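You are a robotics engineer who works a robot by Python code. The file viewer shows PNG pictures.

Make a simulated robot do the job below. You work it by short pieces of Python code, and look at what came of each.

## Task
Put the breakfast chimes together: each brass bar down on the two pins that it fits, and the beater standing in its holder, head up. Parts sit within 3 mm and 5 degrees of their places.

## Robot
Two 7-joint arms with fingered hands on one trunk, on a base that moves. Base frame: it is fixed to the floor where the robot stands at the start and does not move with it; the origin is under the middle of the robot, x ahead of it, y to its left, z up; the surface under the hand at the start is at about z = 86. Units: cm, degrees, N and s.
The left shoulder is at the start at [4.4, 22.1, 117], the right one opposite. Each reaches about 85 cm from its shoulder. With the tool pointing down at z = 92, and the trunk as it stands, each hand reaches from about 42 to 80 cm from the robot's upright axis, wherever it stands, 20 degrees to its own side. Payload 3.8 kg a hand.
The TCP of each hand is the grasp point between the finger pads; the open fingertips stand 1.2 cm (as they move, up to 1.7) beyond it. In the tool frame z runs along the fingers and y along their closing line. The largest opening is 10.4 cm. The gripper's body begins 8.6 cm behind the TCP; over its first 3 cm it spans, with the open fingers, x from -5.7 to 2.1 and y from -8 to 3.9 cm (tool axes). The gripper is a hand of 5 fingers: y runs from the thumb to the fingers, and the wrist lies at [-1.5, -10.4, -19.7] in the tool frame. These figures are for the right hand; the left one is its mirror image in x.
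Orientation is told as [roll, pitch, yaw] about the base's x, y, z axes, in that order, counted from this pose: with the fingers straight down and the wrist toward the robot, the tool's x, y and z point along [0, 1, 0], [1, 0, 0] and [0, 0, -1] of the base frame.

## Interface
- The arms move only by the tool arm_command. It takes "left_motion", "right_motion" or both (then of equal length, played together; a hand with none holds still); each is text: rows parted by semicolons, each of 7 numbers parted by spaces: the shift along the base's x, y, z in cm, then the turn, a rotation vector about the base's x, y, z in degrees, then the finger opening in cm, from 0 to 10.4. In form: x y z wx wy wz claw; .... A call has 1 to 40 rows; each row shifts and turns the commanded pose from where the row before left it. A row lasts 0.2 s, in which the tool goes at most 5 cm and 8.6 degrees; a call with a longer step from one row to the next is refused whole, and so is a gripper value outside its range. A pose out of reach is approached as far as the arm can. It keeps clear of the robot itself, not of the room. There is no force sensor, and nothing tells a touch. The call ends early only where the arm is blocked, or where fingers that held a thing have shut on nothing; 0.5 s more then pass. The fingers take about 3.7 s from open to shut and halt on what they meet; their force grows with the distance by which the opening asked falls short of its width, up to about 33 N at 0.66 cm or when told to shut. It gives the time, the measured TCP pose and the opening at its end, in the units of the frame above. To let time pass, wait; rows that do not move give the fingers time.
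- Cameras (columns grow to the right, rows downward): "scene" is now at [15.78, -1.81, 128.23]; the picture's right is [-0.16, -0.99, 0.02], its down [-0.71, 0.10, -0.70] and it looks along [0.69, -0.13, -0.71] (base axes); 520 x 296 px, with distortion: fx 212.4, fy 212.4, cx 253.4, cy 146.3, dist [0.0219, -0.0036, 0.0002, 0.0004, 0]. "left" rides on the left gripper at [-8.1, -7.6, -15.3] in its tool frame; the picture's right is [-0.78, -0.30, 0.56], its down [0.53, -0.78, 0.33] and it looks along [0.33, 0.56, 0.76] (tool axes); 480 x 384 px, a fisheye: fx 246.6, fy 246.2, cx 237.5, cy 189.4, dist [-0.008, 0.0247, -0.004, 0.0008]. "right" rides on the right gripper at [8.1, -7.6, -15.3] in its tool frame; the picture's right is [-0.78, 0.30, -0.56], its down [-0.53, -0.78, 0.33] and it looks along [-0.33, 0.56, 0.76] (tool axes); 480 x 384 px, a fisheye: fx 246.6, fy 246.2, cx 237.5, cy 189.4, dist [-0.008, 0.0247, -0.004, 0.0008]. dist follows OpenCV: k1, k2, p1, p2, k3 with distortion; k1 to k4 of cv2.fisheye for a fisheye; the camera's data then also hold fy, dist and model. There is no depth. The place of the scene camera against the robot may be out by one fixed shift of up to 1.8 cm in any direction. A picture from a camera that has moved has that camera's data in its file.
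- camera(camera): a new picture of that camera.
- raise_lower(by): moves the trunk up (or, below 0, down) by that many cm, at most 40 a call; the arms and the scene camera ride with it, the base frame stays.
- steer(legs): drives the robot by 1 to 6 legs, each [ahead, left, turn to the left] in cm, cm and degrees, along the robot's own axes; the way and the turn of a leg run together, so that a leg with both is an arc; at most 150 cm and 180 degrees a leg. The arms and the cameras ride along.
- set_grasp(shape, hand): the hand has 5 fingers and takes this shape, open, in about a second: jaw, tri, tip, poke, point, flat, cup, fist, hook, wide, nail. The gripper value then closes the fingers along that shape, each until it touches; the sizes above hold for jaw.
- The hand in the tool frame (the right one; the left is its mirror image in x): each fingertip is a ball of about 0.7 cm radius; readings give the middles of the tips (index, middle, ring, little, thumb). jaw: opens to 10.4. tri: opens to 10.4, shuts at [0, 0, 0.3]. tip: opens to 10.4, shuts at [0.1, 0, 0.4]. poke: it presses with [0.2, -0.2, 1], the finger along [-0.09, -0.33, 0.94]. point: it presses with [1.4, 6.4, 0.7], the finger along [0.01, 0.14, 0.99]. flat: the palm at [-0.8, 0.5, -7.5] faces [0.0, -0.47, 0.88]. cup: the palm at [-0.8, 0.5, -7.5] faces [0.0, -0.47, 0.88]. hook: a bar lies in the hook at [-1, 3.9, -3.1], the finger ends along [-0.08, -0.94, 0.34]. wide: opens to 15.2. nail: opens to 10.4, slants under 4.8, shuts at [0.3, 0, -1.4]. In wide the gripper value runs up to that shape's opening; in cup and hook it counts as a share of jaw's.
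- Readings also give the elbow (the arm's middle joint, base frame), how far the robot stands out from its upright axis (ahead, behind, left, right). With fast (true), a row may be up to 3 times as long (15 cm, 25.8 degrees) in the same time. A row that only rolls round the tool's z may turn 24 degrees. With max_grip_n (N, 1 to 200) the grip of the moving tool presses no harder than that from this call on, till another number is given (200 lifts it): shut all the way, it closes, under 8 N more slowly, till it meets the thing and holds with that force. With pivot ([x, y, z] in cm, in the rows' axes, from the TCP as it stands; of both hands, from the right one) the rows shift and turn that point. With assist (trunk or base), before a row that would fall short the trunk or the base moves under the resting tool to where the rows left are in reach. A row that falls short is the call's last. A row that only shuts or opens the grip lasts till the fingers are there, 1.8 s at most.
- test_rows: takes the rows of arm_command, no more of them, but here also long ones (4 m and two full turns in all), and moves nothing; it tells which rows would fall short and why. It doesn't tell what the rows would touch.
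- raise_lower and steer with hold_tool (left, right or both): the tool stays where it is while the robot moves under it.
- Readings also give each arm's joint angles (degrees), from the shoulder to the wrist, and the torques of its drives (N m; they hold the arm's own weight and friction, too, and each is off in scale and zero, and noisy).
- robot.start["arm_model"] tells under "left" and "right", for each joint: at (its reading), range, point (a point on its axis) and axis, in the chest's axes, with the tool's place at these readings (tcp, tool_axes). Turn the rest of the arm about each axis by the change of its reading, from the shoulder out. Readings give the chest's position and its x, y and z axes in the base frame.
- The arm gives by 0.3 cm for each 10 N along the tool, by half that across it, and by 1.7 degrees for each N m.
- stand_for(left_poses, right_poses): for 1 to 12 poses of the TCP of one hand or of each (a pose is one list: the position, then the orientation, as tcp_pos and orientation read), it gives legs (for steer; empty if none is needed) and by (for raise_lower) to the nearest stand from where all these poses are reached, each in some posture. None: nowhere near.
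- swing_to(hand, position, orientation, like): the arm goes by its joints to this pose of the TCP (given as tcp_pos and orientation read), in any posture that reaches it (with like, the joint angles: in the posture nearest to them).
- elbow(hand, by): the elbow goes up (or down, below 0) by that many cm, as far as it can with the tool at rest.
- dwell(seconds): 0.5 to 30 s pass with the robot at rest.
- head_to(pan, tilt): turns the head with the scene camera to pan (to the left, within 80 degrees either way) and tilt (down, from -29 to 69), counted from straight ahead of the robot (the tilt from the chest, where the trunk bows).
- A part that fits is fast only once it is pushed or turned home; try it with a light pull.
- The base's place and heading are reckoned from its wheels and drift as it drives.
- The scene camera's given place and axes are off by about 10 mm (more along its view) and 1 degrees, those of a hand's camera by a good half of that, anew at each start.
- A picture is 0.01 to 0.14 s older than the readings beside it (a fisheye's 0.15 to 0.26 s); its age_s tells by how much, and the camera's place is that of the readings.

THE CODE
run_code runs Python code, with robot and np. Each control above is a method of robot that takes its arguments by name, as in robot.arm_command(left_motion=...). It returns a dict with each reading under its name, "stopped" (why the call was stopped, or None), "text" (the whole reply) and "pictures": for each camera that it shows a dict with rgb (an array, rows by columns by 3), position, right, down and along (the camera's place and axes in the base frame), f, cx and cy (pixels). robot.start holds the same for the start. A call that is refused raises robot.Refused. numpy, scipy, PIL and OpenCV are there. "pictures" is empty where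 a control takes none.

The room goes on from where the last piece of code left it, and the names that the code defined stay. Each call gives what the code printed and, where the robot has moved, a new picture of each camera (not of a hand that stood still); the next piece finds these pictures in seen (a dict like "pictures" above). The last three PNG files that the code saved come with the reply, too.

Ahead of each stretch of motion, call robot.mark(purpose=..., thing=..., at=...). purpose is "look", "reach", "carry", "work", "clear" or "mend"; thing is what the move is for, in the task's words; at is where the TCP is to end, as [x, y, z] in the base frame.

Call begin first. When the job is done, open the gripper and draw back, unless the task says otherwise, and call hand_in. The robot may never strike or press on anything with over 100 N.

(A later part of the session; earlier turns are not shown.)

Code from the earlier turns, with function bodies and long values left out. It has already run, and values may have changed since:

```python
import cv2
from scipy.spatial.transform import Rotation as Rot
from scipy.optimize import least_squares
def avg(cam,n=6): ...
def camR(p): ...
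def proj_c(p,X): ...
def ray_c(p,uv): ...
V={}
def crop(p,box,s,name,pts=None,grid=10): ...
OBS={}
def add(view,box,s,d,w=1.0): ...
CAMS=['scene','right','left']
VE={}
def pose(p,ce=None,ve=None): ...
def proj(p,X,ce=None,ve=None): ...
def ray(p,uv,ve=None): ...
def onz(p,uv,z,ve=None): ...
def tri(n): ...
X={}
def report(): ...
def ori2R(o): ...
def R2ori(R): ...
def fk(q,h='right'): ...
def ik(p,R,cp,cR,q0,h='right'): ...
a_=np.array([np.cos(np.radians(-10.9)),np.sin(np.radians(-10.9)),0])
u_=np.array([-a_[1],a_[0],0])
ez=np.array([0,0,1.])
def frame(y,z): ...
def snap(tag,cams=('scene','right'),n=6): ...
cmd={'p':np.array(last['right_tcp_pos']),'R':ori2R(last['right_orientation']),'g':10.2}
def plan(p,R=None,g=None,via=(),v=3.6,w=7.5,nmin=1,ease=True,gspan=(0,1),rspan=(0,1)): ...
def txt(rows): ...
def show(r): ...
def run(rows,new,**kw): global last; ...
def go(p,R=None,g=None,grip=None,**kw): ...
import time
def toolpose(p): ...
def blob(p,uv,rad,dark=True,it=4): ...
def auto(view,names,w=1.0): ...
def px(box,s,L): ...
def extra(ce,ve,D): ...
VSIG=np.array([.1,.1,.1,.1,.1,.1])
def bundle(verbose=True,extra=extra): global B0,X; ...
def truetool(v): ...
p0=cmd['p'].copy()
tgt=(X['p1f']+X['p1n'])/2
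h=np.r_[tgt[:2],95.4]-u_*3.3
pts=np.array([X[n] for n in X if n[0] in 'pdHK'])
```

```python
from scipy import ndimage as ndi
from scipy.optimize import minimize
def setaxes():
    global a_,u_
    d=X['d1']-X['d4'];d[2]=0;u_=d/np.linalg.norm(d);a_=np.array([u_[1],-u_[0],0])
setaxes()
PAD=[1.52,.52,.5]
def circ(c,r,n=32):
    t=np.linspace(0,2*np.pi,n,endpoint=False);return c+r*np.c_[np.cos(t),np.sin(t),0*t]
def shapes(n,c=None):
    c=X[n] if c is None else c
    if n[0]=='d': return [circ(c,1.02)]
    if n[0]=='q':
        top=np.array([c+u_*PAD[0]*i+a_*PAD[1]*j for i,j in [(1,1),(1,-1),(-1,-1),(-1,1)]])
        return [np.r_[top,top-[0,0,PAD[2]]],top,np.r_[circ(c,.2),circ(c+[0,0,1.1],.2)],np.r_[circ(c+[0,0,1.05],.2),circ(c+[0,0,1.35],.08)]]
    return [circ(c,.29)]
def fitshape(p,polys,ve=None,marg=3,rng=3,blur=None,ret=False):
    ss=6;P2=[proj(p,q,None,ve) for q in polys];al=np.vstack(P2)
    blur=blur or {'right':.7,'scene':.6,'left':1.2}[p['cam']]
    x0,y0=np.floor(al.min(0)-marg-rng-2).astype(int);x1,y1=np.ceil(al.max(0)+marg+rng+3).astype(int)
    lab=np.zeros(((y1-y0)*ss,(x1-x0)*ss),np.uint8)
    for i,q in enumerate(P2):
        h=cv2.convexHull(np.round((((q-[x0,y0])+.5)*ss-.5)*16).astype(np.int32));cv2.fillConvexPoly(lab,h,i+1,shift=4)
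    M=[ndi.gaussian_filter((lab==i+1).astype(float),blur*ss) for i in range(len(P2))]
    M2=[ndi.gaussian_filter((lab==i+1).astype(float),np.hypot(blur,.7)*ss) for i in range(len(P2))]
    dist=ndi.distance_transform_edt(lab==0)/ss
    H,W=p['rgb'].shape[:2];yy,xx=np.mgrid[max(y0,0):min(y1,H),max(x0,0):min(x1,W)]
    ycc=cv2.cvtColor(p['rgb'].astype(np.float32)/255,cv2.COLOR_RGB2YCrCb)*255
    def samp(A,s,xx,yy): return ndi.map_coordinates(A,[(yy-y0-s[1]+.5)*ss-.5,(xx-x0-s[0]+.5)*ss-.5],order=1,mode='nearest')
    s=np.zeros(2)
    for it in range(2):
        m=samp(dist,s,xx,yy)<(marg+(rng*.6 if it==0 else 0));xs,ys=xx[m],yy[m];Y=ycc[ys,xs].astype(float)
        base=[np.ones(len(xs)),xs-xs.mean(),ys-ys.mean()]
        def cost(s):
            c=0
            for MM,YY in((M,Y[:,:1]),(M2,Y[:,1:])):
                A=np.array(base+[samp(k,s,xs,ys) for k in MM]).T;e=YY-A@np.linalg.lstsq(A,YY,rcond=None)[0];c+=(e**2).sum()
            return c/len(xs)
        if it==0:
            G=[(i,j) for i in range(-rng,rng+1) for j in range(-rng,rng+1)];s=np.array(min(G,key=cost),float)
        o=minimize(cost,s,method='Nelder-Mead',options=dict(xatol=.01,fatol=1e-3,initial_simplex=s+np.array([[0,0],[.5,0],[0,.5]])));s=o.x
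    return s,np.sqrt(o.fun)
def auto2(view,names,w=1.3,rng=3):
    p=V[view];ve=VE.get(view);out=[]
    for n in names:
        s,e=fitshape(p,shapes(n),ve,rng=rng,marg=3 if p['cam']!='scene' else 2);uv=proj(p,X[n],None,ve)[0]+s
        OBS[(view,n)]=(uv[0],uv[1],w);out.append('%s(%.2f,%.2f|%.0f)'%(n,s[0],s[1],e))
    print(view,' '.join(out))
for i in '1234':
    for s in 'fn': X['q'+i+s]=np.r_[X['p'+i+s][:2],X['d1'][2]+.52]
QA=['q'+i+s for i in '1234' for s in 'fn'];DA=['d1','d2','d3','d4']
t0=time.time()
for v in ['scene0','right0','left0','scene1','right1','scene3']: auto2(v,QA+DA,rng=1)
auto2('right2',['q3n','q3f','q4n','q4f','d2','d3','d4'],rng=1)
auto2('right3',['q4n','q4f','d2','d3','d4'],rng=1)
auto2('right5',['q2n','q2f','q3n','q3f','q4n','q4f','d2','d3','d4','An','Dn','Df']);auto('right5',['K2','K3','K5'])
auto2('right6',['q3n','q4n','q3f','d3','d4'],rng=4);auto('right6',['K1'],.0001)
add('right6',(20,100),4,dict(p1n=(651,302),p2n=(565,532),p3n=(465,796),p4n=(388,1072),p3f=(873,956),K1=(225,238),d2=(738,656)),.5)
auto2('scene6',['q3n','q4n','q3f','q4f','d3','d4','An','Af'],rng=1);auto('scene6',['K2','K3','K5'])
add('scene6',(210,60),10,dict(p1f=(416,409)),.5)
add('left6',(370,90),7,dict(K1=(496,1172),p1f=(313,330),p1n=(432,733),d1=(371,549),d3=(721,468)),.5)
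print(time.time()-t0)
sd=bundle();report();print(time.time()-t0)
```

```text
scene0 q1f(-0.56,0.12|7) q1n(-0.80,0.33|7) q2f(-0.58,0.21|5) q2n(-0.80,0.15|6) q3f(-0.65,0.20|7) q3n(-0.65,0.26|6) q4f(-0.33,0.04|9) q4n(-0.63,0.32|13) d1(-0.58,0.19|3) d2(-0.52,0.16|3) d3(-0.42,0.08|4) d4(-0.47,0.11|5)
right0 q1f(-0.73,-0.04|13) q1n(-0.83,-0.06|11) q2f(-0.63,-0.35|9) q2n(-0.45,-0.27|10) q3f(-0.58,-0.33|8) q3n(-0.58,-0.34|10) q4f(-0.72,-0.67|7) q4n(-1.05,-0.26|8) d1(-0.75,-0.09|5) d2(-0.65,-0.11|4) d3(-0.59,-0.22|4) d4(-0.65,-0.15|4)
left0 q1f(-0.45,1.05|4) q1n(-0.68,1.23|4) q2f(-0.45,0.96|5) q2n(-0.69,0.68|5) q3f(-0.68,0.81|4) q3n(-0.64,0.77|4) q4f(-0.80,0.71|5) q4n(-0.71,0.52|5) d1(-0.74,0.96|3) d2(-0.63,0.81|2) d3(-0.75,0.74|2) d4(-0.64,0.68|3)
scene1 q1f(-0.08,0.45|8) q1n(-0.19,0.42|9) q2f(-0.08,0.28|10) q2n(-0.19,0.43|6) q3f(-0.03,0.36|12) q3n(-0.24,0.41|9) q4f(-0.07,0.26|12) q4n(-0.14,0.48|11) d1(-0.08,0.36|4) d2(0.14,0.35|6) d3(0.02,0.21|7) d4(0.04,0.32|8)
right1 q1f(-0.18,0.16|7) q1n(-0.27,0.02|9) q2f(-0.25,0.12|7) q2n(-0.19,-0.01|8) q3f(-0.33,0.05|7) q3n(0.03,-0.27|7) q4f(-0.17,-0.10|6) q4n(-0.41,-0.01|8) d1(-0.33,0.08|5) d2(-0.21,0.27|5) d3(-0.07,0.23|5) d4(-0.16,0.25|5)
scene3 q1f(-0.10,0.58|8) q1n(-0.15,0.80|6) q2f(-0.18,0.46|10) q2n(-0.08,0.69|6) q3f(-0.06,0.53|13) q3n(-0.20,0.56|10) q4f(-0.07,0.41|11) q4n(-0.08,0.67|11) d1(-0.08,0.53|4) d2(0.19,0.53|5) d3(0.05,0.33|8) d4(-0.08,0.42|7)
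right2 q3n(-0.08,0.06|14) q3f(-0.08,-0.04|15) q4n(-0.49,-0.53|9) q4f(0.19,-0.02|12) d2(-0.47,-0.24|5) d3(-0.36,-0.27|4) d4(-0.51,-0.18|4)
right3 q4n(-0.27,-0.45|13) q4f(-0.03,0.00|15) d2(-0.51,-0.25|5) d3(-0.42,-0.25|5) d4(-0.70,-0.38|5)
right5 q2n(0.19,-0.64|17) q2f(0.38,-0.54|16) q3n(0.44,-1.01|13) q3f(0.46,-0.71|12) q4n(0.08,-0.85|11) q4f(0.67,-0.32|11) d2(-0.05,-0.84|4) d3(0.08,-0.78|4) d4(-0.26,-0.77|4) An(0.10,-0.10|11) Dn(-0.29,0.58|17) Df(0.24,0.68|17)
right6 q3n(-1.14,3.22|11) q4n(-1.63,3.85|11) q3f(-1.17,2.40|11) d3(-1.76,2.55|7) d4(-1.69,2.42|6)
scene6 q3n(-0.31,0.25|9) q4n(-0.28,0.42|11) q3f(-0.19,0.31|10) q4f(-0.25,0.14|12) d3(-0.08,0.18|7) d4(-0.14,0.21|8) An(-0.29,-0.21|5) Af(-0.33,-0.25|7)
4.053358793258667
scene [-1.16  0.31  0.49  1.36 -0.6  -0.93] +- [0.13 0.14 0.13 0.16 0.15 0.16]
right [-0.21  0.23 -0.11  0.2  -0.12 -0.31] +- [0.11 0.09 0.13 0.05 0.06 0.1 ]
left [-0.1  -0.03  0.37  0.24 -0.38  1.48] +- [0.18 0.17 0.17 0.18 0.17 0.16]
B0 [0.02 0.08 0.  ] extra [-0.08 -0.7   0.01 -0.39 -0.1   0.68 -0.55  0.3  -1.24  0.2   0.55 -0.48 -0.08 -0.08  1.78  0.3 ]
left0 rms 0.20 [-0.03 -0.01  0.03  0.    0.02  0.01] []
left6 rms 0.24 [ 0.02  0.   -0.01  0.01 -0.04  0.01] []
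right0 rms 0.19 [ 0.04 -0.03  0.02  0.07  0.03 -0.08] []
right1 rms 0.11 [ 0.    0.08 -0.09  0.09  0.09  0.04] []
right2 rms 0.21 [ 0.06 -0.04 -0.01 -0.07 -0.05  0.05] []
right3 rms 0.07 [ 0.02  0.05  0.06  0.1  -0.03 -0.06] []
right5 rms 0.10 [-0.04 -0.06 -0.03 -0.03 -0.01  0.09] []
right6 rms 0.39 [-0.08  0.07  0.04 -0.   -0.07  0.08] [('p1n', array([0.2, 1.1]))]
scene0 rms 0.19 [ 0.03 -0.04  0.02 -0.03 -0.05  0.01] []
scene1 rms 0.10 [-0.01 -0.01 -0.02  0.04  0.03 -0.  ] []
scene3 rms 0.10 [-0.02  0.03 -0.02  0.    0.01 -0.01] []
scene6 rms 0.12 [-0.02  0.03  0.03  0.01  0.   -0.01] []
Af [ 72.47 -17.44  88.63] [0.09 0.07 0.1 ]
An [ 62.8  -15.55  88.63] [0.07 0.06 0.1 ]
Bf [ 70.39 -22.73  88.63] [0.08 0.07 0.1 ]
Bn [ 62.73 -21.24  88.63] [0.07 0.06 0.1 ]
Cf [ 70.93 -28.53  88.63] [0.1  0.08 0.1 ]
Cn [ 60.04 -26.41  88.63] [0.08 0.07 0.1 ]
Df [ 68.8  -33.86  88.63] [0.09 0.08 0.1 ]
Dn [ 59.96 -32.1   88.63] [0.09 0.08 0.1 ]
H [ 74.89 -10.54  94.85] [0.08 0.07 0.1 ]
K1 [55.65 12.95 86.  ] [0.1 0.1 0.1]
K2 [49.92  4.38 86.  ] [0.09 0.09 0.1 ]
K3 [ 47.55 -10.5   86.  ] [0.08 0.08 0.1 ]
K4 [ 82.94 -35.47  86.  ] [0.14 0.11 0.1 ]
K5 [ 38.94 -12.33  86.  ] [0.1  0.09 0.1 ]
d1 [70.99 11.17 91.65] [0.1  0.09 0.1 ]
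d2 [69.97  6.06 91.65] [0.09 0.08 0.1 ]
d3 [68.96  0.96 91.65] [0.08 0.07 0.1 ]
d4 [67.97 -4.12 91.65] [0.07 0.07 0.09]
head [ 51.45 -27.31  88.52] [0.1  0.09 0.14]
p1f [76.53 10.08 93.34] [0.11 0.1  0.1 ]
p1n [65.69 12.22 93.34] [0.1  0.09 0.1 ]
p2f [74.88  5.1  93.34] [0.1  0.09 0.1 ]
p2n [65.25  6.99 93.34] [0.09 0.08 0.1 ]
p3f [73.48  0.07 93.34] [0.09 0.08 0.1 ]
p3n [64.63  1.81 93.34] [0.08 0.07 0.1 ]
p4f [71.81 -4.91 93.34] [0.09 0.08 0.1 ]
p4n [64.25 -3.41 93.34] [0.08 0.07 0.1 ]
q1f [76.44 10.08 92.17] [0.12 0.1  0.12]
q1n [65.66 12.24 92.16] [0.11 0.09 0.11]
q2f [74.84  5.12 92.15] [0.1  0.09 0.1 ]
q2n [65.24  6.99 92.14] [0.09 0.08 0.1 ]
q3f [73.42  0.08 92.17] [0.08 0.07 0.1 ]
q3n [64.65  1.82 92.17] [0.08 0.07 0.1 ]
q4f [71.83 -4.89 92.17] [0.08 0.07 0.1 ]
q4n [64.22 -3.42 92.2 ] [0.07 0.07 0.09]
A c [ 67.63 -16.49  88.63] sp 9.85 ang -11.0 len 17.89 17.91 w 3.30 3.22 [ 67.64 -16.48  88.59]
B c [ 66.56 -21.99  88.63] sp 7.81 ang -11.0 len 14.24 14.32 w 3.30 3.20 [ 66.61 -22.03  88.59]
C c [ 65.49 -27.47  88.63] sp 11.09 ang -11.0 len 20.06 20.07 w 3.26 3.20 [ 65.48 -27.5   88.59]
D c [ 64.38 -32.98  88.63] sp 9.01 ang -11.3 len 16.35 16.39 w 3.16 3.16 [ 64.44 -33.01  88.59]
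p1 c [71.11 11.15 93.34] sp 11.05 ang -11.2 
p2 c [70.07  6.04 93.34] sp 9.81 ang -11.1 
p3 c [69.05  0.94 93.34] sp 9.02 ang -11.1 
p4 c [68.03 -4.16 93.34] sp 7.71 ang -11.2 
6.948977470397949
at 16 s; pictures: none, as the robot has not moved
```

```python
PAIR={'1':'C','2':'A','3':'D','4':'B'}
extra0=extra
def extra2(ce,ve,D):
    r=[extra0(ce,ve,D)]
    cs=np.array([(D['q'+i+'f']+D['q'+i+'n'])/2 for i in '1234']);u=(cs[0]-cs[3]);u=u/np.linalg.norm(u)
    r.append((cs[1]-(2*cs[0]+cs[3])/3)/.005);r.append((cs[2]-(cs[0]+2*cs[3])/3)/.005);r.append([(cs[0,2]-cs[3,2])/.005])
    for k,i in enumerate('1234'):
        d=D['q'+i+'f']-D['q'+i+'n'];b=PAIR[i]
        r.append([d@u/.005,d[2]/.005,(np.linalg.norm(d)-np.linalg.norm(D[b+'f']-D[b+'n']))/.02])
        r.append((D['d'+i]-cs[k])[:2]/.01)
        for s in 'fn': r.append((D['p'+i+s]-D['q'+i+s])[:2]/.01)
    return np.concatenate(r)
sd=bundle(False,extra2);setaxes()
for i in '1234': print(X['q'+i+'n'],X['q'+i+'f'],X['p'+i+'n'],np.linalg.norm(X['q'+i+'n']-X['q'+i+'f']))
print(np.degrees(np.arctan2(a_[1],a_[0])))
BAR={b:dict(h=np.linalg.norm(X[b+'f']-X[b+'n'])/2,L=(np.linalg.norm(X[b+'fl']-X[b+'nl'])+np.linalg.norm(X[b+'fr']-X[b+'nr']))/4-.1) for b in 'ABCD'}
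def barpts(x,Q):
    R=np.array([a_,u_,ez]).T@Rot.from_euler('xyz',x[3:6],degrees=True).as_matrix();return np.atleast_2d(Q)@R.T+x[:3]
def edges(p,ve,x,segs,rng):
    out=[];g=p['rgb'].astype(float);g=.3*g[...,0]+.59*g[...,1]+.11*g[...,2]
    for A,B,nrm,N in segs:
        for t in np.linspace(0,1,N):
            q=np.array(A)*(1-t)+np.array(B)*t;tg=(np.array(B)-A)/np.linalg.norm(np.array(B)-A)
            uv,u2,u3=proj(p,barpts(x,[q,q+.05*tg,q+.05*np.array(nrm)]),None,ve)
            tt=(u2-uv)/np.linalg.norm(u2-uv);nn=np.array([tt[1],-tt[0]]);nn*=np.sign(nn@(u3-uv))
            s=np.arange(-rng-1.5,rng+1.51,.1)
            pr=np.mean([ndi.map_coordinates(g,[uv[1]+s*nn[1]+k*tt[1],uv[0]+s*nn[0]+k*tt[0]],order=1,mode='nearest') for k in(-1,-.5,0,.5,1)],0)
            gr=-ndi.gaussian_filter1d(pr,5,order=1)*10;gr[np.abs(s)>rng]=0;i=gr.argmax()
            if gr[i]>(12 if p['cam']!='left' else 7) and abs(s[i])<rng-.15: out.append((q,uv+s[i]*nn,nn))
    return out
def fitbar(b,tag,holes,cams=('right','scene','left'),x0=None,fix=None,draw=True):
    h,L=BAR[b]['h'],BAR[b]['L'];W=1.5
    if x0 is None:
        Rt,tt=truetool('right'+tag);x0=np.r_[tt+Rt@BAR[b].get('off',np.array([0,0,.2])),0,0,R2ori(Rt)[2]-90-np.degrees(np.arctan2(a_[1],a_[0]))+BAR[b].get('yaw',0)]
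    x=np.r_[x0,0,.3,.3,.5]
    SEG={'right':[([-L+.3,W,0],[-2.2,W,0],[0,1,0],24),([-L+.3,-W,0],[-1.3,-W,0],[0,-1,0],26),([-L,-W+.3,0],[-L,W-.3,0],[-1,0,0],8),([1.9,W,0],[3.2,W,0],[0,1,0],4)],
         'scene':[([-L+.8,W,0],[-2,W,0],[0,1,0],10),([-L+.8,-W,0],[-2,-W,0],[0,-1,0],10),([1.5,W,0],[h+1,W,0],[0,1,0],6)],
         'left':[([-L+.6,W,0],[-2.5,W,0],[0,1,0],8),([-L+.6,-W,0],[-2,-W,0],[0,-1,0],8)]}
    for it,rng in enumerate((6,3,2)):
        E={c:edges(V[c+tag],VE.get(c+tag),x,SEG[c],rng if c=='right' else 2) for c in cams}
        Hh=[]
        if it>0:
            for c,s in holes:
                q=np.array([h if s=='f' else -h,0,0]);w=barpts(x,q)[0];sh,e=fitshape(V[c+tag],[circ(w,.29)],VE.get(c+tag),rng=2 if c=='right' else 1,marg=2)
                Hh.append((c,q,proj(V[c+tag],w,None,VE.get(c+tag))[0]+sh))
        def f(x):
            r=[]
            for c in cams:
                if not E[c]: continue
                Q=np.array([e[0] for e in E[c]]);Q[:,0]=np.where(Q[:,0]<-L+.01,Q[:,0]-x[6],Q[:,0])
                uv=proj(V[c+tag],barpts(x,Q),None,VE.get(c+tag))
                r.append((((np.array([e[1] for e in E[c]])-uv)*np.array([e[2] for e in E[c]])).sum(1)-x[7+['right','scene','left'].index(c)])/{'right':.4,'scene':.7,'left':1.5}[c])
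            for c,q,uv in Hh: r.append((uv-proj(V[c+tag],barpts(x,q),None,VE.get(c+tag))[0])/{'right':.12,'scene':.15,'left':.3}[c])
            r.append([x[3]/2,x[4]/3,x[6]/.06,(x[7]-.3)/.4,(x[8]-.3)/.5,(x[9]-.5)/1,(x[2]-x0[2])/.2])
            if fix: r.append(fix(x))
            return np.concatenate(r)
        s=least_squares(f,x,loss='soft_l1');x=s.x
    sdv=np.sqrt(np.diag(np.linalg.pinv(s.jac.T@s.jac)))
    Rt,tt=truetool('right'+tag);BAR[b]['off']=Rt.T@(x[:3]-tt);BAR[b]['yaw']=x[5]-(R2ori(Rt)[2]-90-np.degrees(np.arctan2(a_[1],a_[0])))
    print('bar',x,'+-',sdv[:6],'\n in tool',BAR[b]['off'],'tool',tt,R2ori(Rt),{c:len(E[c]) for c in cams})
    print(' hole res',[(c,(uv-proj(V[c+tag],barpts(x,q),None,VE.get(c+tag))[0]).round(2)) for c,q,uv in Hh])
    i=[k for k in PAIR if PAIR[k]==b][0];M=np.array([a_,u_,ez])
    en,ef=[M@(barpts(x,[sg*h,0,0])[0]-X['q'+i+s_]) for sg,s_ in((-1,'n'),(1,'f'))]
    print(' hole minus pin foot (along, left, up): near',en,'far',ef)
    if draw:
        Q=barpts(x,[[-h,0,0],[h,0,0],[-L,W,0],[-L,-W,0],[L,W,0],[L,-W,0]]);pts=np.r_[Q,[X[n] for n in X if n[0] in 'pd']]
        for c,nm in zip(cams,'abc'):
            uv=proj(V[c+tag],pts,None,VE.get(c+tag));cc=uv[:6].mean(0).astype(int)
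            box=(60,120,330,384) if c=='right' else (cc[0]-45,cc[1]-45,cc[0]+45,cc[1]+45)
            crop(V[c+tag],box,4 if c=='right' else 10,nm+'.png',uv)
    return x,en,ef
xb,en,ef=fitbar('C','6',[('right','n'),('scene','n'),('scene','f'),('left','n')])
```

```text
[65.65 12.22 92.17] [76.45 10.08 92.17] [65.65 12.22 93.37] 11.016223338954719
[65.24  7.   92.16] [74.84  5.1  92.16] [65.24  6.99 93.37] 9.793906359401705
[64.64  1.82 92.17] [73.43  0.08 92.17] [64.64  1.82 93.37] 8.96576013136498
[64.23 -3.4  92.17] [71.82 -4.9  92.17] [64.23 -3.4  93.37] 7.739846586179393
-11.240913554110895
bar [70.23  8.1  95.21  1.69 -0.14  0.14 -0.05  0.89  0.35  0.89] +- [0.01 0.02 0.03 2.28 0.3  0.17] 
 in tool [ 0.16 -0.08  0.07] tool [70.4   8.14 95.27] [-0.12  0.03 79.06] {'right': 61, 'scene': 24, 'left': 16}
 hole res [('right', array([ 0.05, -0.13])), ('scene', array([ 0.58, -0.02])), ('scene', array([0.13, 0.04])), ('left', array([-0.11,  0.31]))]
 hole minus pin foot (along, left, up): near [-0.22 -3.16  3.03] far [-0.21 -3.15  3.05]
at 16 s; pictures: a.png, b.png, c.png
```

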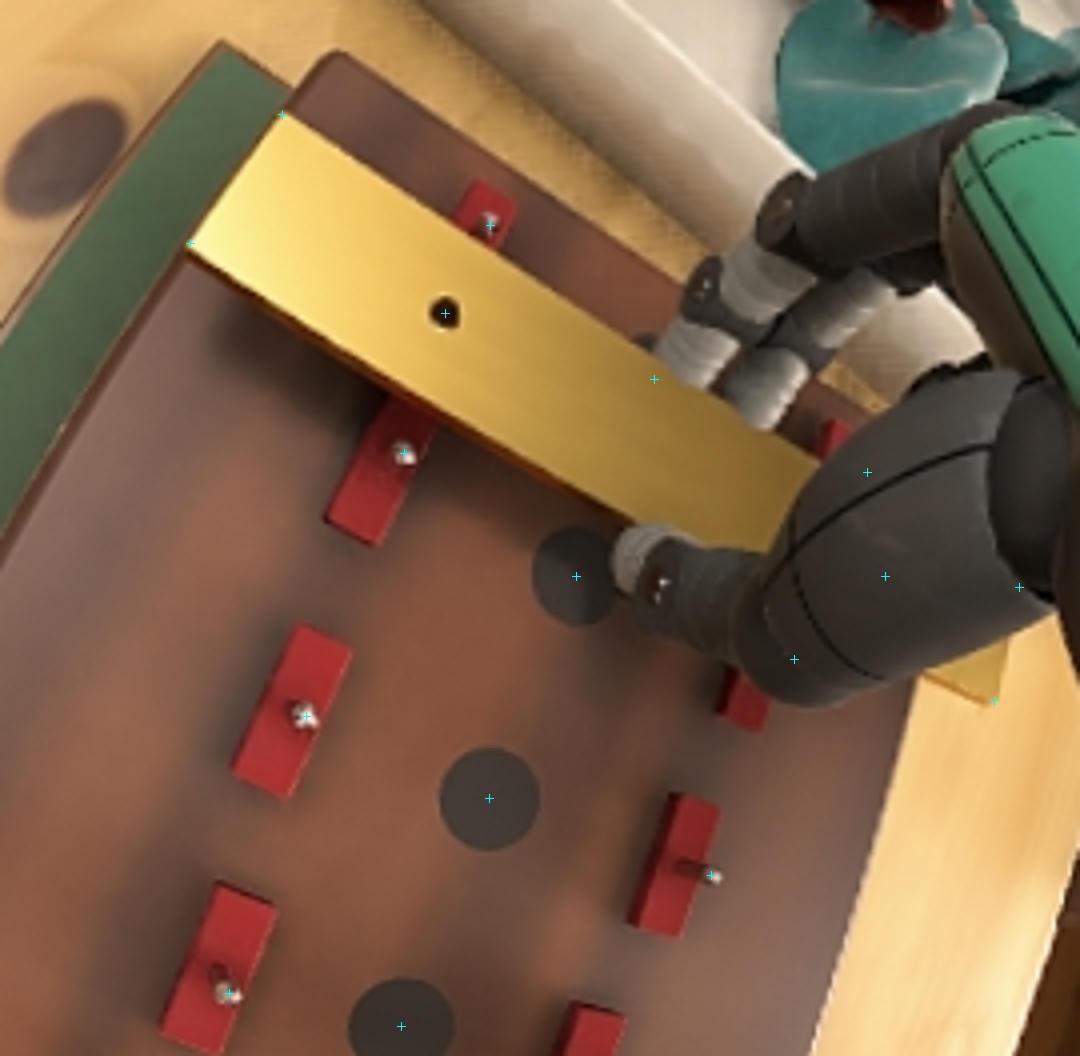

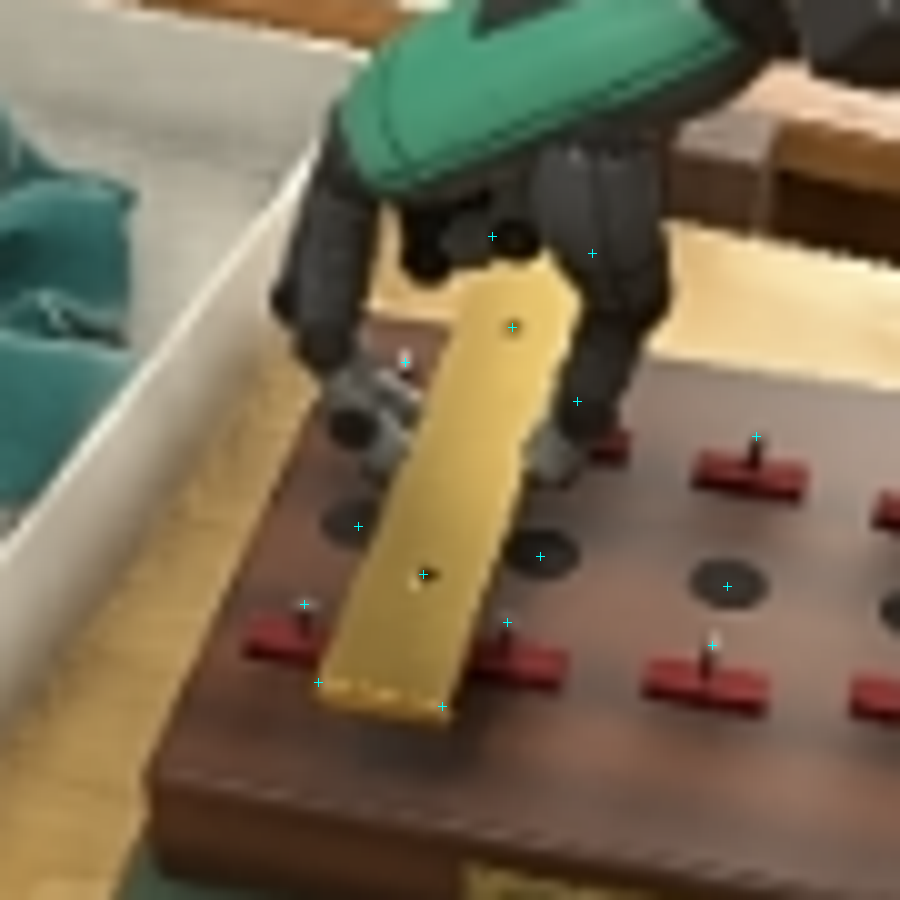

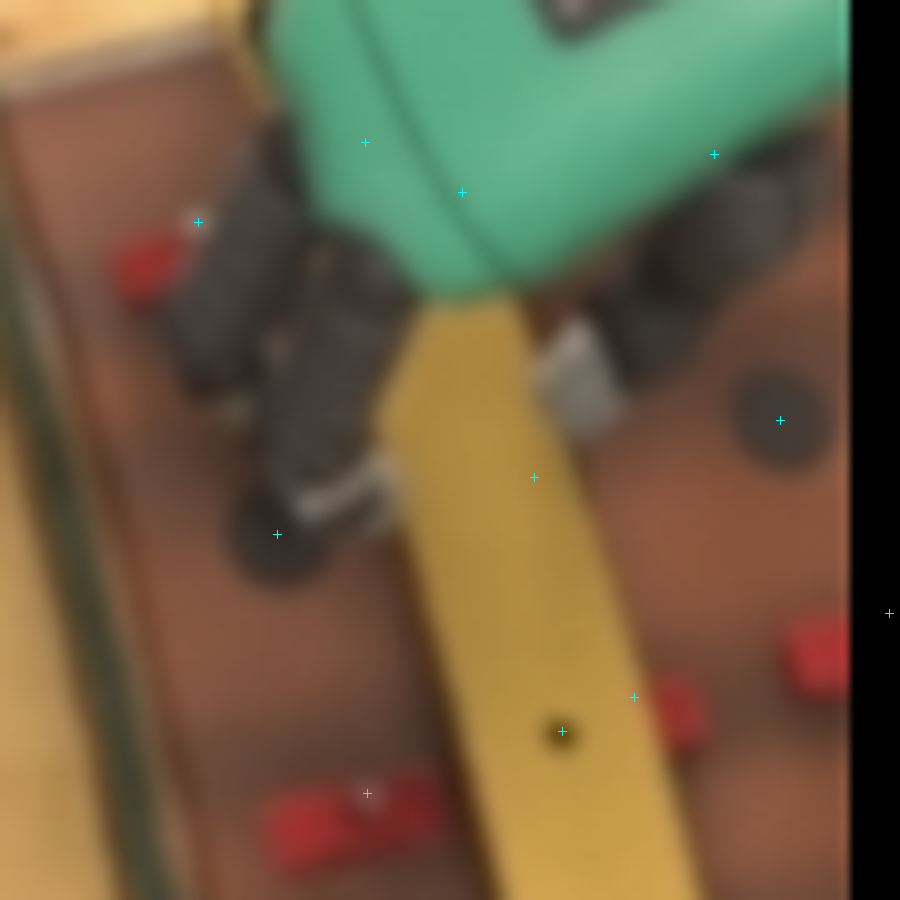

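```python
def locate(view,names,manual=None):
    p=V[view];VE[view]=np.zeros(6)
    for it in range(2):
        O=[];W=[]
        for n in names:
            uv=proj(p,X[n],None,VE[view])[0]
            if n[0]=='K': uv=blob(p,uv,2.3*p['f']/np.linalg.norm(X[n]-p['position'])+1);w=.5
            else: uv=uv+fitshape(p,shapes(n),VE[view],rng=(4 if p['cam']=='right' else 2) if it==0 else 1,marg=3 if p['cam']!='scene' else 2)[0];w=1.3
            O.append(uv);W.append(w)
        O=np.array(O);W=np.array(W)[:,None];Y=np.array([X[n] for n in names])
        s=least_squares(lambda ve:np.r_[((proj(p,Y,None,ve)-O)*W/.25).ravel(),ve/VSIG],VE[view],loss='soft_l1');VE[view]=s.x
    e=proj(p,Y,None,s.x)-O
    for n,o,w,ee in zip(names,O,W,e):
        if np.abs(ee).max()<1: OBS[(view,n)]=(o[0],o[1],w[0])
    print(view,s.x,'rms %.2f'%np.sqrt((e**2).mean()),[(n,ee.round(1)) for n,ee in zip(names,e) if np.abs(ee).max()>.6])
e=(en+ef)/2
r=go(cmd['p']-a_*e[0]-u_*e[1]+ez*(2.25-e[2]),nmin=5)
snap('7',CAMS)
locate('right7',['q2n','q3n','d2','d3','q3f'])
locate('scene7',['q2n','q3n','q4n','q3f','q4f','d2','d3','d4','K2','K3','K5'])
xb,en,ef=fitbar('C','7',[('right','n'),('scene','n'),('scene','f')],cams=('right','scene'))
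```

```text
t 17.3 stopped None tcp [70.96, 11.11, 94.53] [-0.1, -0.1, 79.0] g 2.56 | cmd [71.35 11.09 94.61] [ 0.   0.  79.1]
  tips [[0.95, 1.98, 0.4], [-0.93, 1.98, 0.38], [0.12, -2.13, 0.37]] q [65.2, 20.6, -35.6, 68.2, 68.4, -83.1, -40.3] tau [19.01, 0.13, 6.87, 7.68, 0.77, 0.66, 0.05] chest [9.21, 8.13, 117.31]
right7 [-0.03 -0.02 -0.01 -0.1   0.21 -0.24] rms 0.34 [('d2', array([0.7, 0.2])), ('d3', array([0.6, 0.2]))]
scene7 [-0.01  0.01 -0.    0.02  0.01 -0.  ] rms 0.09 []
bar [70.85 10.87 94.32  1.11 -1.14  0.    0.02  1.31  0.08  0.5 ] +- [0.04 0.05 0.1  2.04 0.79 0.33] 
 in tool [0.12 0.04 0.23] tool [70.96 10.82 94.54] [-0.1   0.04 79.06] {'right': 45, 'scene': 20}
 hole res [('right', array([-0.08,  0.13])), ('scene', array([-0.42, -0.75])), ('scene', array([-0.59, -0.09]))]
 hole minus pin foot (along, left, up): near [-0.14 -0.31  2.04] far [-0.13 -0.32  2.26]
at 17 s; pictures: scene, right, a.png, b.png
```

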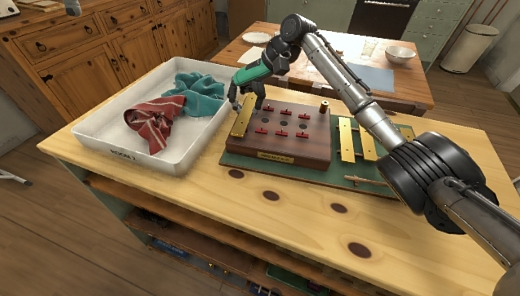

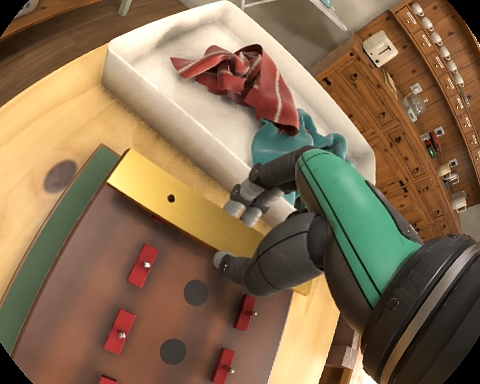

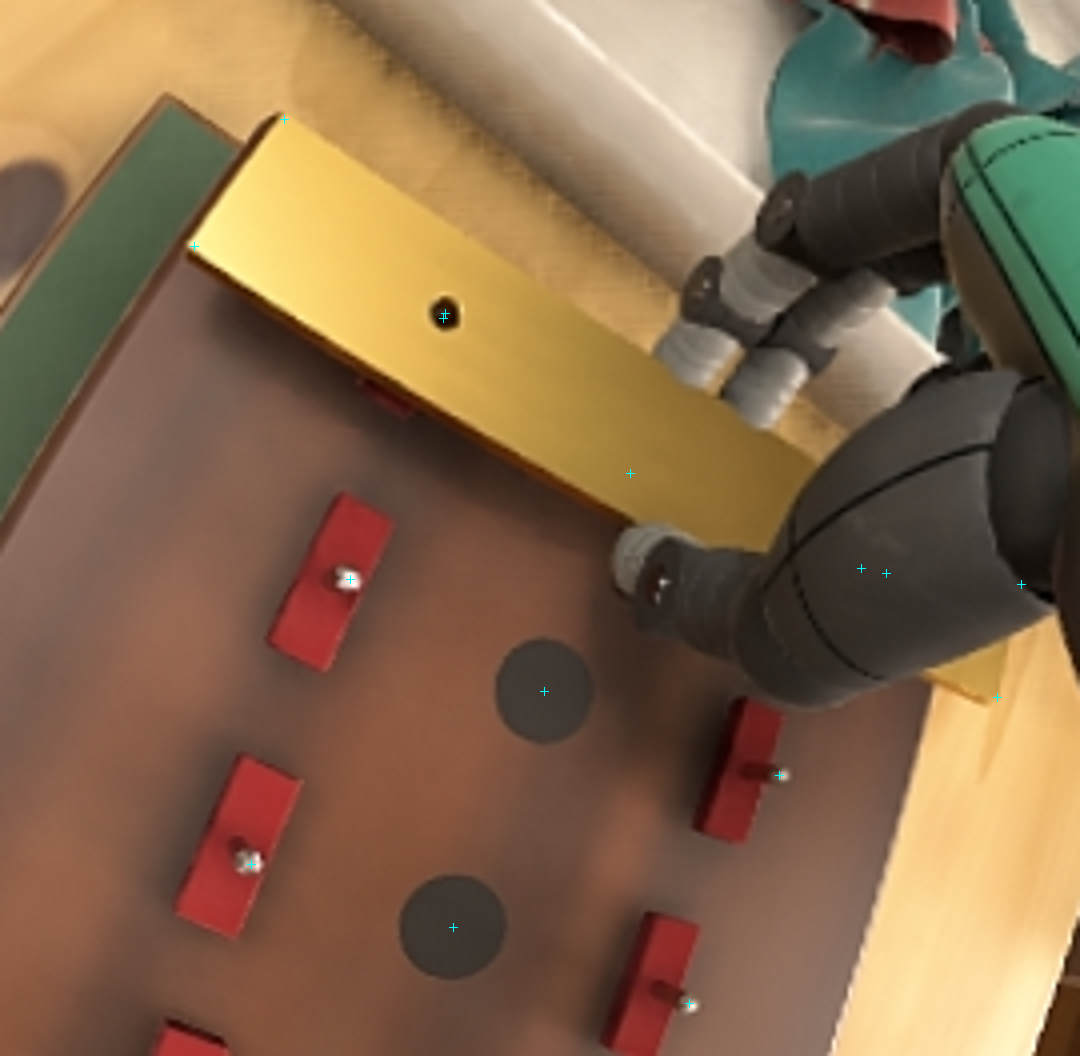

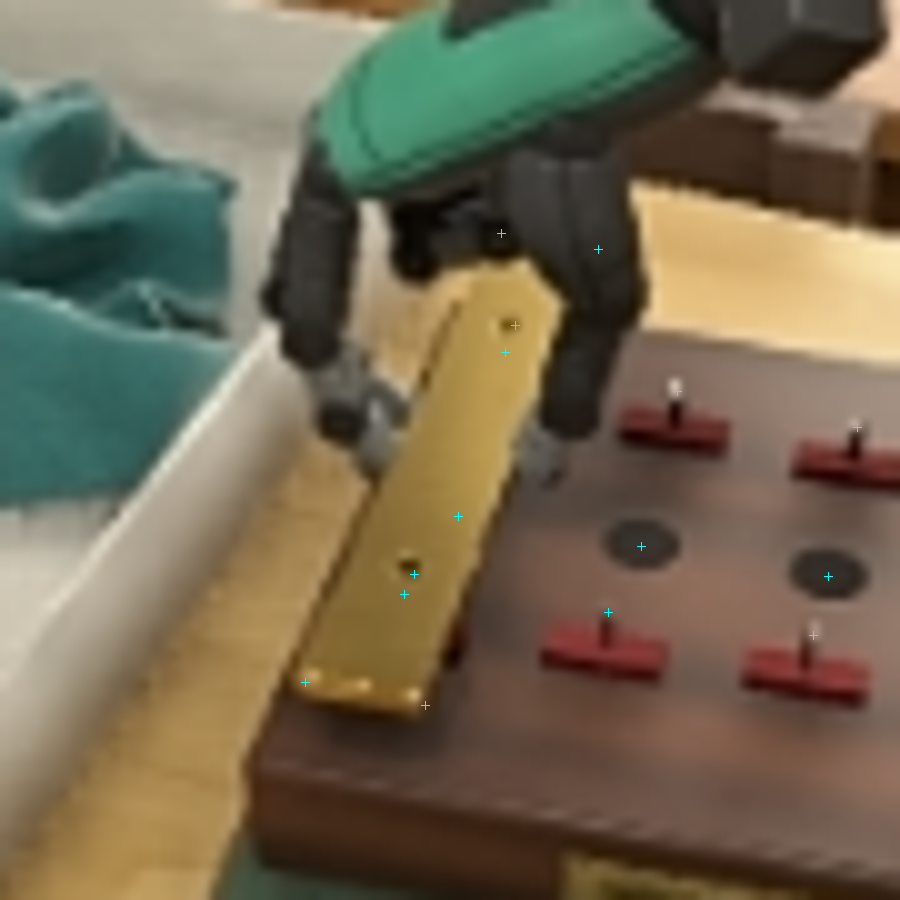

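```python
old=V['right7']
snap('7',CAMS);print(old['position'],V['right7']['position'],np.abs(old['rgb'].astype(int)-V['right7']['rgb']).mean())
locate('right7',['q2n','q3n','d2','d3','q3f'])
locate('scene7',['q2n','q3n','q4n','q3f','q4f','d2','d3','d4','K2','K3','K5'])
BAR['C']['off']=np.array([.16,-.08,.07])
xb,en,ef=fitbar('C','7',[('right','n'),('scene','n'),('scene','f')],cams=('right','scene'))
crop(V['left7'],(370,90,480,270),7,'c.png')
```

```text
[ 61.62   5.22 109.78] [ 61.62   5.22 109.78] 2.305027488425926
right7 [-0.03 -0.02 -0.01 -0.1   0.21 -0.24] rms 0.34 [('d2', array([0.7, 0.2])), ('d3', array([0.6, 0.2]))]
scene7 [-0.01  0.01 -0.    0.02  0.01 -0.  ] rms 0.09 []
bar [70.86 10.88 94.31  1.07 -1.2  -0.01  0.02  1.36  0.08  0.5 ] +- [0.04 0.05 0.1  2.03 0.8  0.33] 
 in tool [0.12 0.04 0.24] tool [70.96 10.81 94.54] [-0.1   0.04 79.05] {'right': 44, 'scene': 20}
 hole res [('right', array([-0.08,  0.15])), ('scene', array([-0.41, -0.76])), ('scene', array([-0.56, -0.08]))]
 hole minus pin foot (along, left, up): near [-0.14 -0.3   2.03] far [-0.13 -0.31  2.26]
at 17 s; pictures: a.png, b.png, c.png
```

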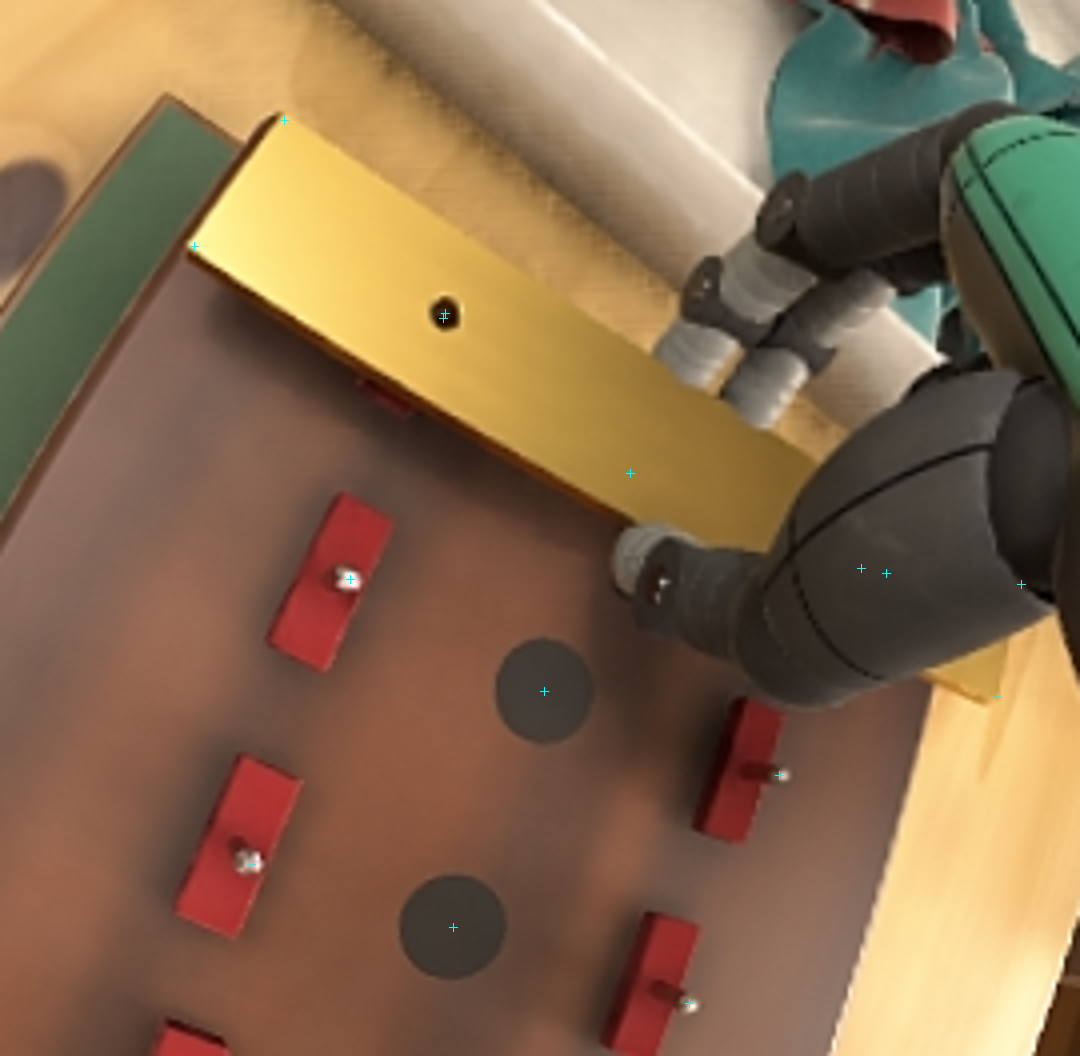

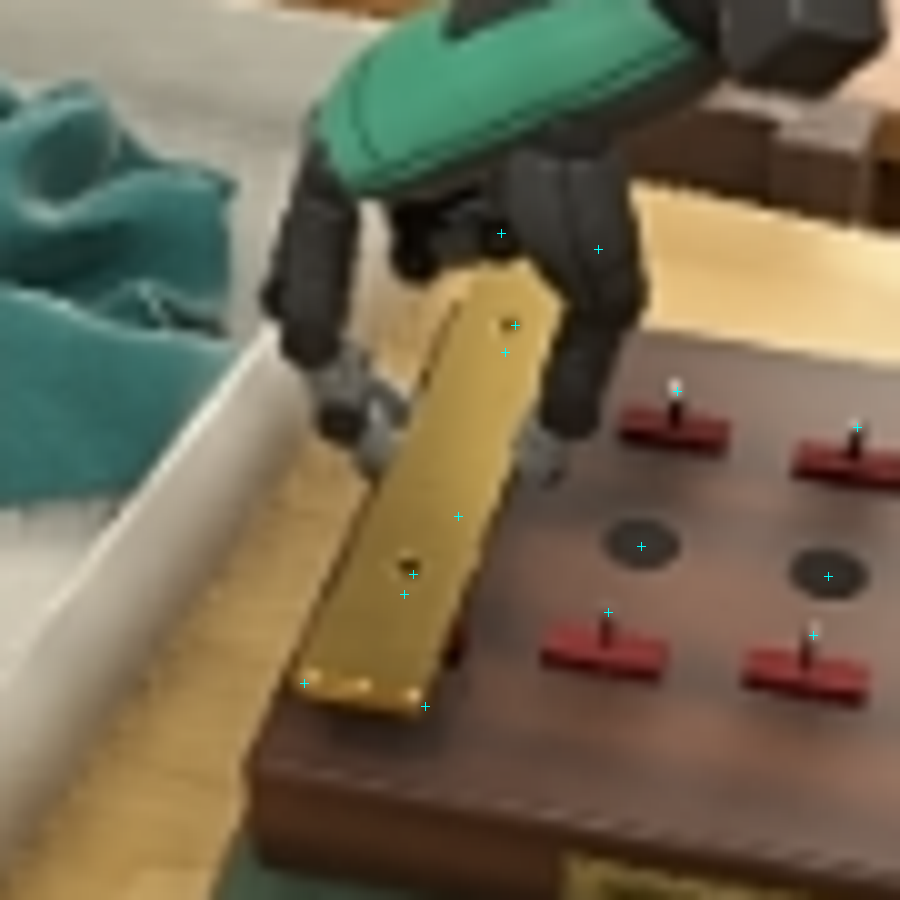

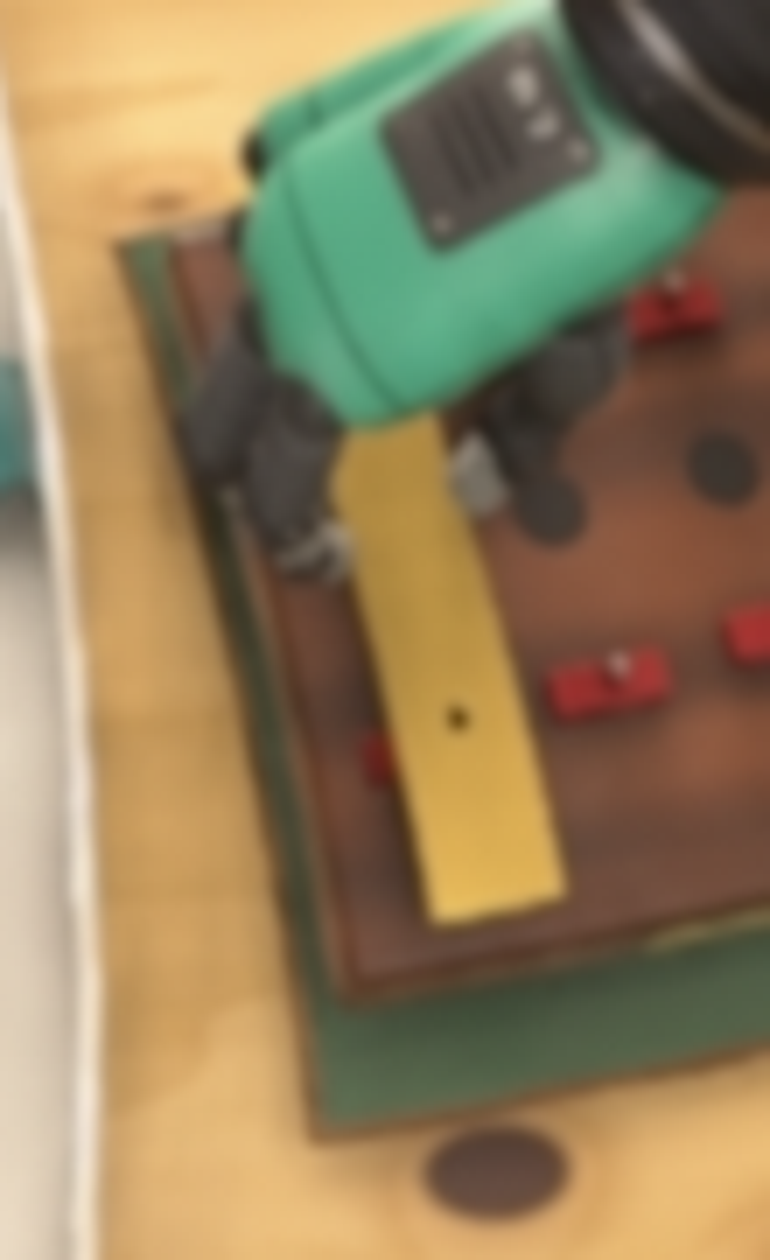

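```python
last=robot.dwell(seconds=.5);show(last)
snap('7',CAMS)
for k in [k for k in OBS if k[0] in('right7','scene7')]: OBS.pop(k)
def fitbar(b,tag,holes,cams=('right','scene','left'),x0=None,fix=None,draw=True,zs=.1):
    h,L=BAR[b]['h'],BAR[b]['L'];W=1.55
    if x0 is None:
        Rt,tt=truetool('right'+tag);x0=np.r_[tt+Rt@BAR[b].get('off',np.array([0,-.08,.1])),0,0,R2ori(Rt)[2]-90-np.degrees(np.arctan2(a_[1],a_[0]))+BAR[b].get('yaw',0)]
    x=np.r_[x0,0,.1,.1,.5]
    SEG={'right':[([-L+.3,W,0],[-2.2,W,0],[0,1,0],24),([-L+.3,-W,0],[-1.3,-W,0],[0,-1,0],26),([-L,-W+.3,0],[-L,W-.3,0],[-1,0,0],8),([1.9,W,0],[3.2,W,0],[0,1,0],4)],
         'scene':[([-L+.8,W,0],[-2,W,0],[0,1,0],10),([-L+.8,-W,0],[-2,-W,0],[0,-1,0],10),([1.5,W,0],[h+1,W,0],[0,1,0],6)],
         'left':[([-L+.6,W,0],[-2.5,W,0],[0,1,0],8),([-L+.6,-W,0],[-2,-W,0],[0,-1,0],8)]}
    for it,rng in enumerate((6,3,2)):
        E={c:edges(V[c+tag],VE.get(c+tag),x,SEG[c],rng if c=='right' else 2) for c in cams}
        Hh=[]
        if it>0:
            for c,s in holes:
                q=np.array([h if s=='f' else -h,0,0]);w=barpts(x,q)[0];sh,e=fitshape(V[c+tag],[circ(w,.29)],VE.get(c+tag),rng=2 if c=='right' else 1,marg=2)
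                Hh.append((c,q,proj(V[c+tag],w,None,VE.get(c+tag))[0]+sh))
        def f(x):
            r=[]
            for c in cams:
                if not E[c]: continue
                Q=np.array([e[0] for e in E[c]]);Q[:,0]=np.where(Q[:,0]<-L+.01,Q[:,0]-x[6],Q[:,0])
                uv=proj(V[c+tag],barpts(x,Q),None,VE.get(c+tag))
                r.append((((np.array([e[1] for e in E[c]])-uv)*np.array([e[2] for e in E[c]])).sum(1)-x[7+['right','scene','left'].index(c)])/{'right':.4,'scene':.7,'left':1.5}[c])
            for c,q,uv in Hh: r.append((uv-proj(V[c+tag],barpts(x,q),None,VE.get(c+tag))[0])/{'right':.12,'scene':.2,'left':.25}[c])
            r.append([x[3]/2,x[4]/2,x[6]/.06,(x[7]-.2)/.2,(x[8]-.1)/.5,(x[9]-.5)/1,(x[2]-x0[2])/zs])
            if fix: r.append(fix(x))
            return np.concatenate(r)
        s=least_squares(f,x,loss='soft_l1');x=s.x
    sdv=np.sqrt(np.diag(np.linalg.pinv(s.jac.T@s.jac)))
    Rt,tt=truetool('right'+tag);BAR[b]['off']=Rt.T@(x[:3]-tt);BAR[b]['yaw']=x[5]-(R2ori(Rt)[2]-90-np.degrees(np.arctan2(a_[1],a_[0])))
    print('bar',x,'+-',sdv[:6],'\n in tool',BAR[b]['off'],'tool',tt,R2ori(Rt),{c:len(E[c]) for c in cams})
    print(' hole res',[(c,(uv-proj(V[c+tag],barpts(x,q),None,VE.get(c+tag))[0]).round(2)) for c,q,uv in Hh])
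    i=[k for k in PAIR if PAIR[k]==b][0];M=np.array([a_,u_,ez])
    en,ef=[M@(barpts(x,[sg*h,0,0])[0]-X['q'+i+s_]) for sg,s_ in((-1,'n'),(1,'f'))]
    print(' hole minus pin foot (along, left, up): near',en,'far',ef)
    if draw:
        Q=barpts(x,[[-h,0,0],[h,0,0],[-L,W,0],[-L,-W,0],[L,W,0],[L,-W,0]]);pts=np.r_[Q,[X[n] for n in X if n[0] in 'pd']]
        for c,nm in zip(cams,'abc'):
            uv=proj(V[c+tag],pts,None,VE.get(c+tag));cc=uv[:6].mean(0).astype(int)
            box=(60,120,330,384) if c=='right' else (cc[0]-45,cc[1]-45,cc[0]+45,cc[1]+45)
            crop(V[c+tag],box,4 if c=='right' else 8,nm+'.png',uv)
    return x,en,ef
locate('right7',['q2n','q3n','d2','d3','q3f','q2f'])
locate('scene7',['q2n','q3n','q4n','q3f','q4f','d2','d3','d4','K2','K3','K5'])
locate('left7',['q2n','d3','K1'])
BAR['C']['off']=np.array([.16,-.08,.07])
xb,en,ef=fitbar('C','7',[('right','n'),('scene','n'),('scene','f'),('left','n')])
```

```text
t 17.8 stopped None tcp [70.97, 11.07, 94.54] [-0.2, -0.1, 79.0] g 2.56 | cmd [71.35 11.09 94.61] [ 0.   0.  79.1]
  tips [[0.95, 1.98, 0.4], [-0.93, 1.98, 0.38], [0.12, -2.13, 0.37]] q [65.1, 20.7, -35.6, 68.3, 68.4, -83.1, -40.3] tau [18.54, 0.28, 6.94, 7.71, 0.85, 0.6, 0.0] chest [9.2, 8.12, 117.31]
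right7 [ 0.03  0.02 -0.01 -0.06 -0.03 -0.01] rms 0.32 []
scene7 [-0.01  0.01  0.    0.02  0.01 -0.  ] rms 0.09 []
left7 [-0.01 -0.01 -0.07 -0.03 -0.04 -0.02] rms 2.04 [('K1', array([1.2, 4.8]))]
bar [70.84 11.08 94.43  1.25 -0.47  0.05  0.01  0.27 -0.09  0.67] +- [0.02 0.02 0.04 1.27 0.42 0.19] 
 in tool [ 0.16 -0.08  0.05] tool [71.02 11.13 94.48] [-0.15 -0.08 79.04] {'right': 44, 'scene': 19, 'left': 16}
 hole res [('right', array([-0.05,  0.05])), ('scene', array([ 0.21, -0.24])), ('scene', array([-0.03, -0.06])), ('left', array([-0.28,  0.1 ]))]
 hole minus pin foot (along, left, up): near [-0.19 -0.11  2.22] far [-0.19 -0.11  2.31]
at 18 s; pictures: scene, a.png, b.png, c.png
```

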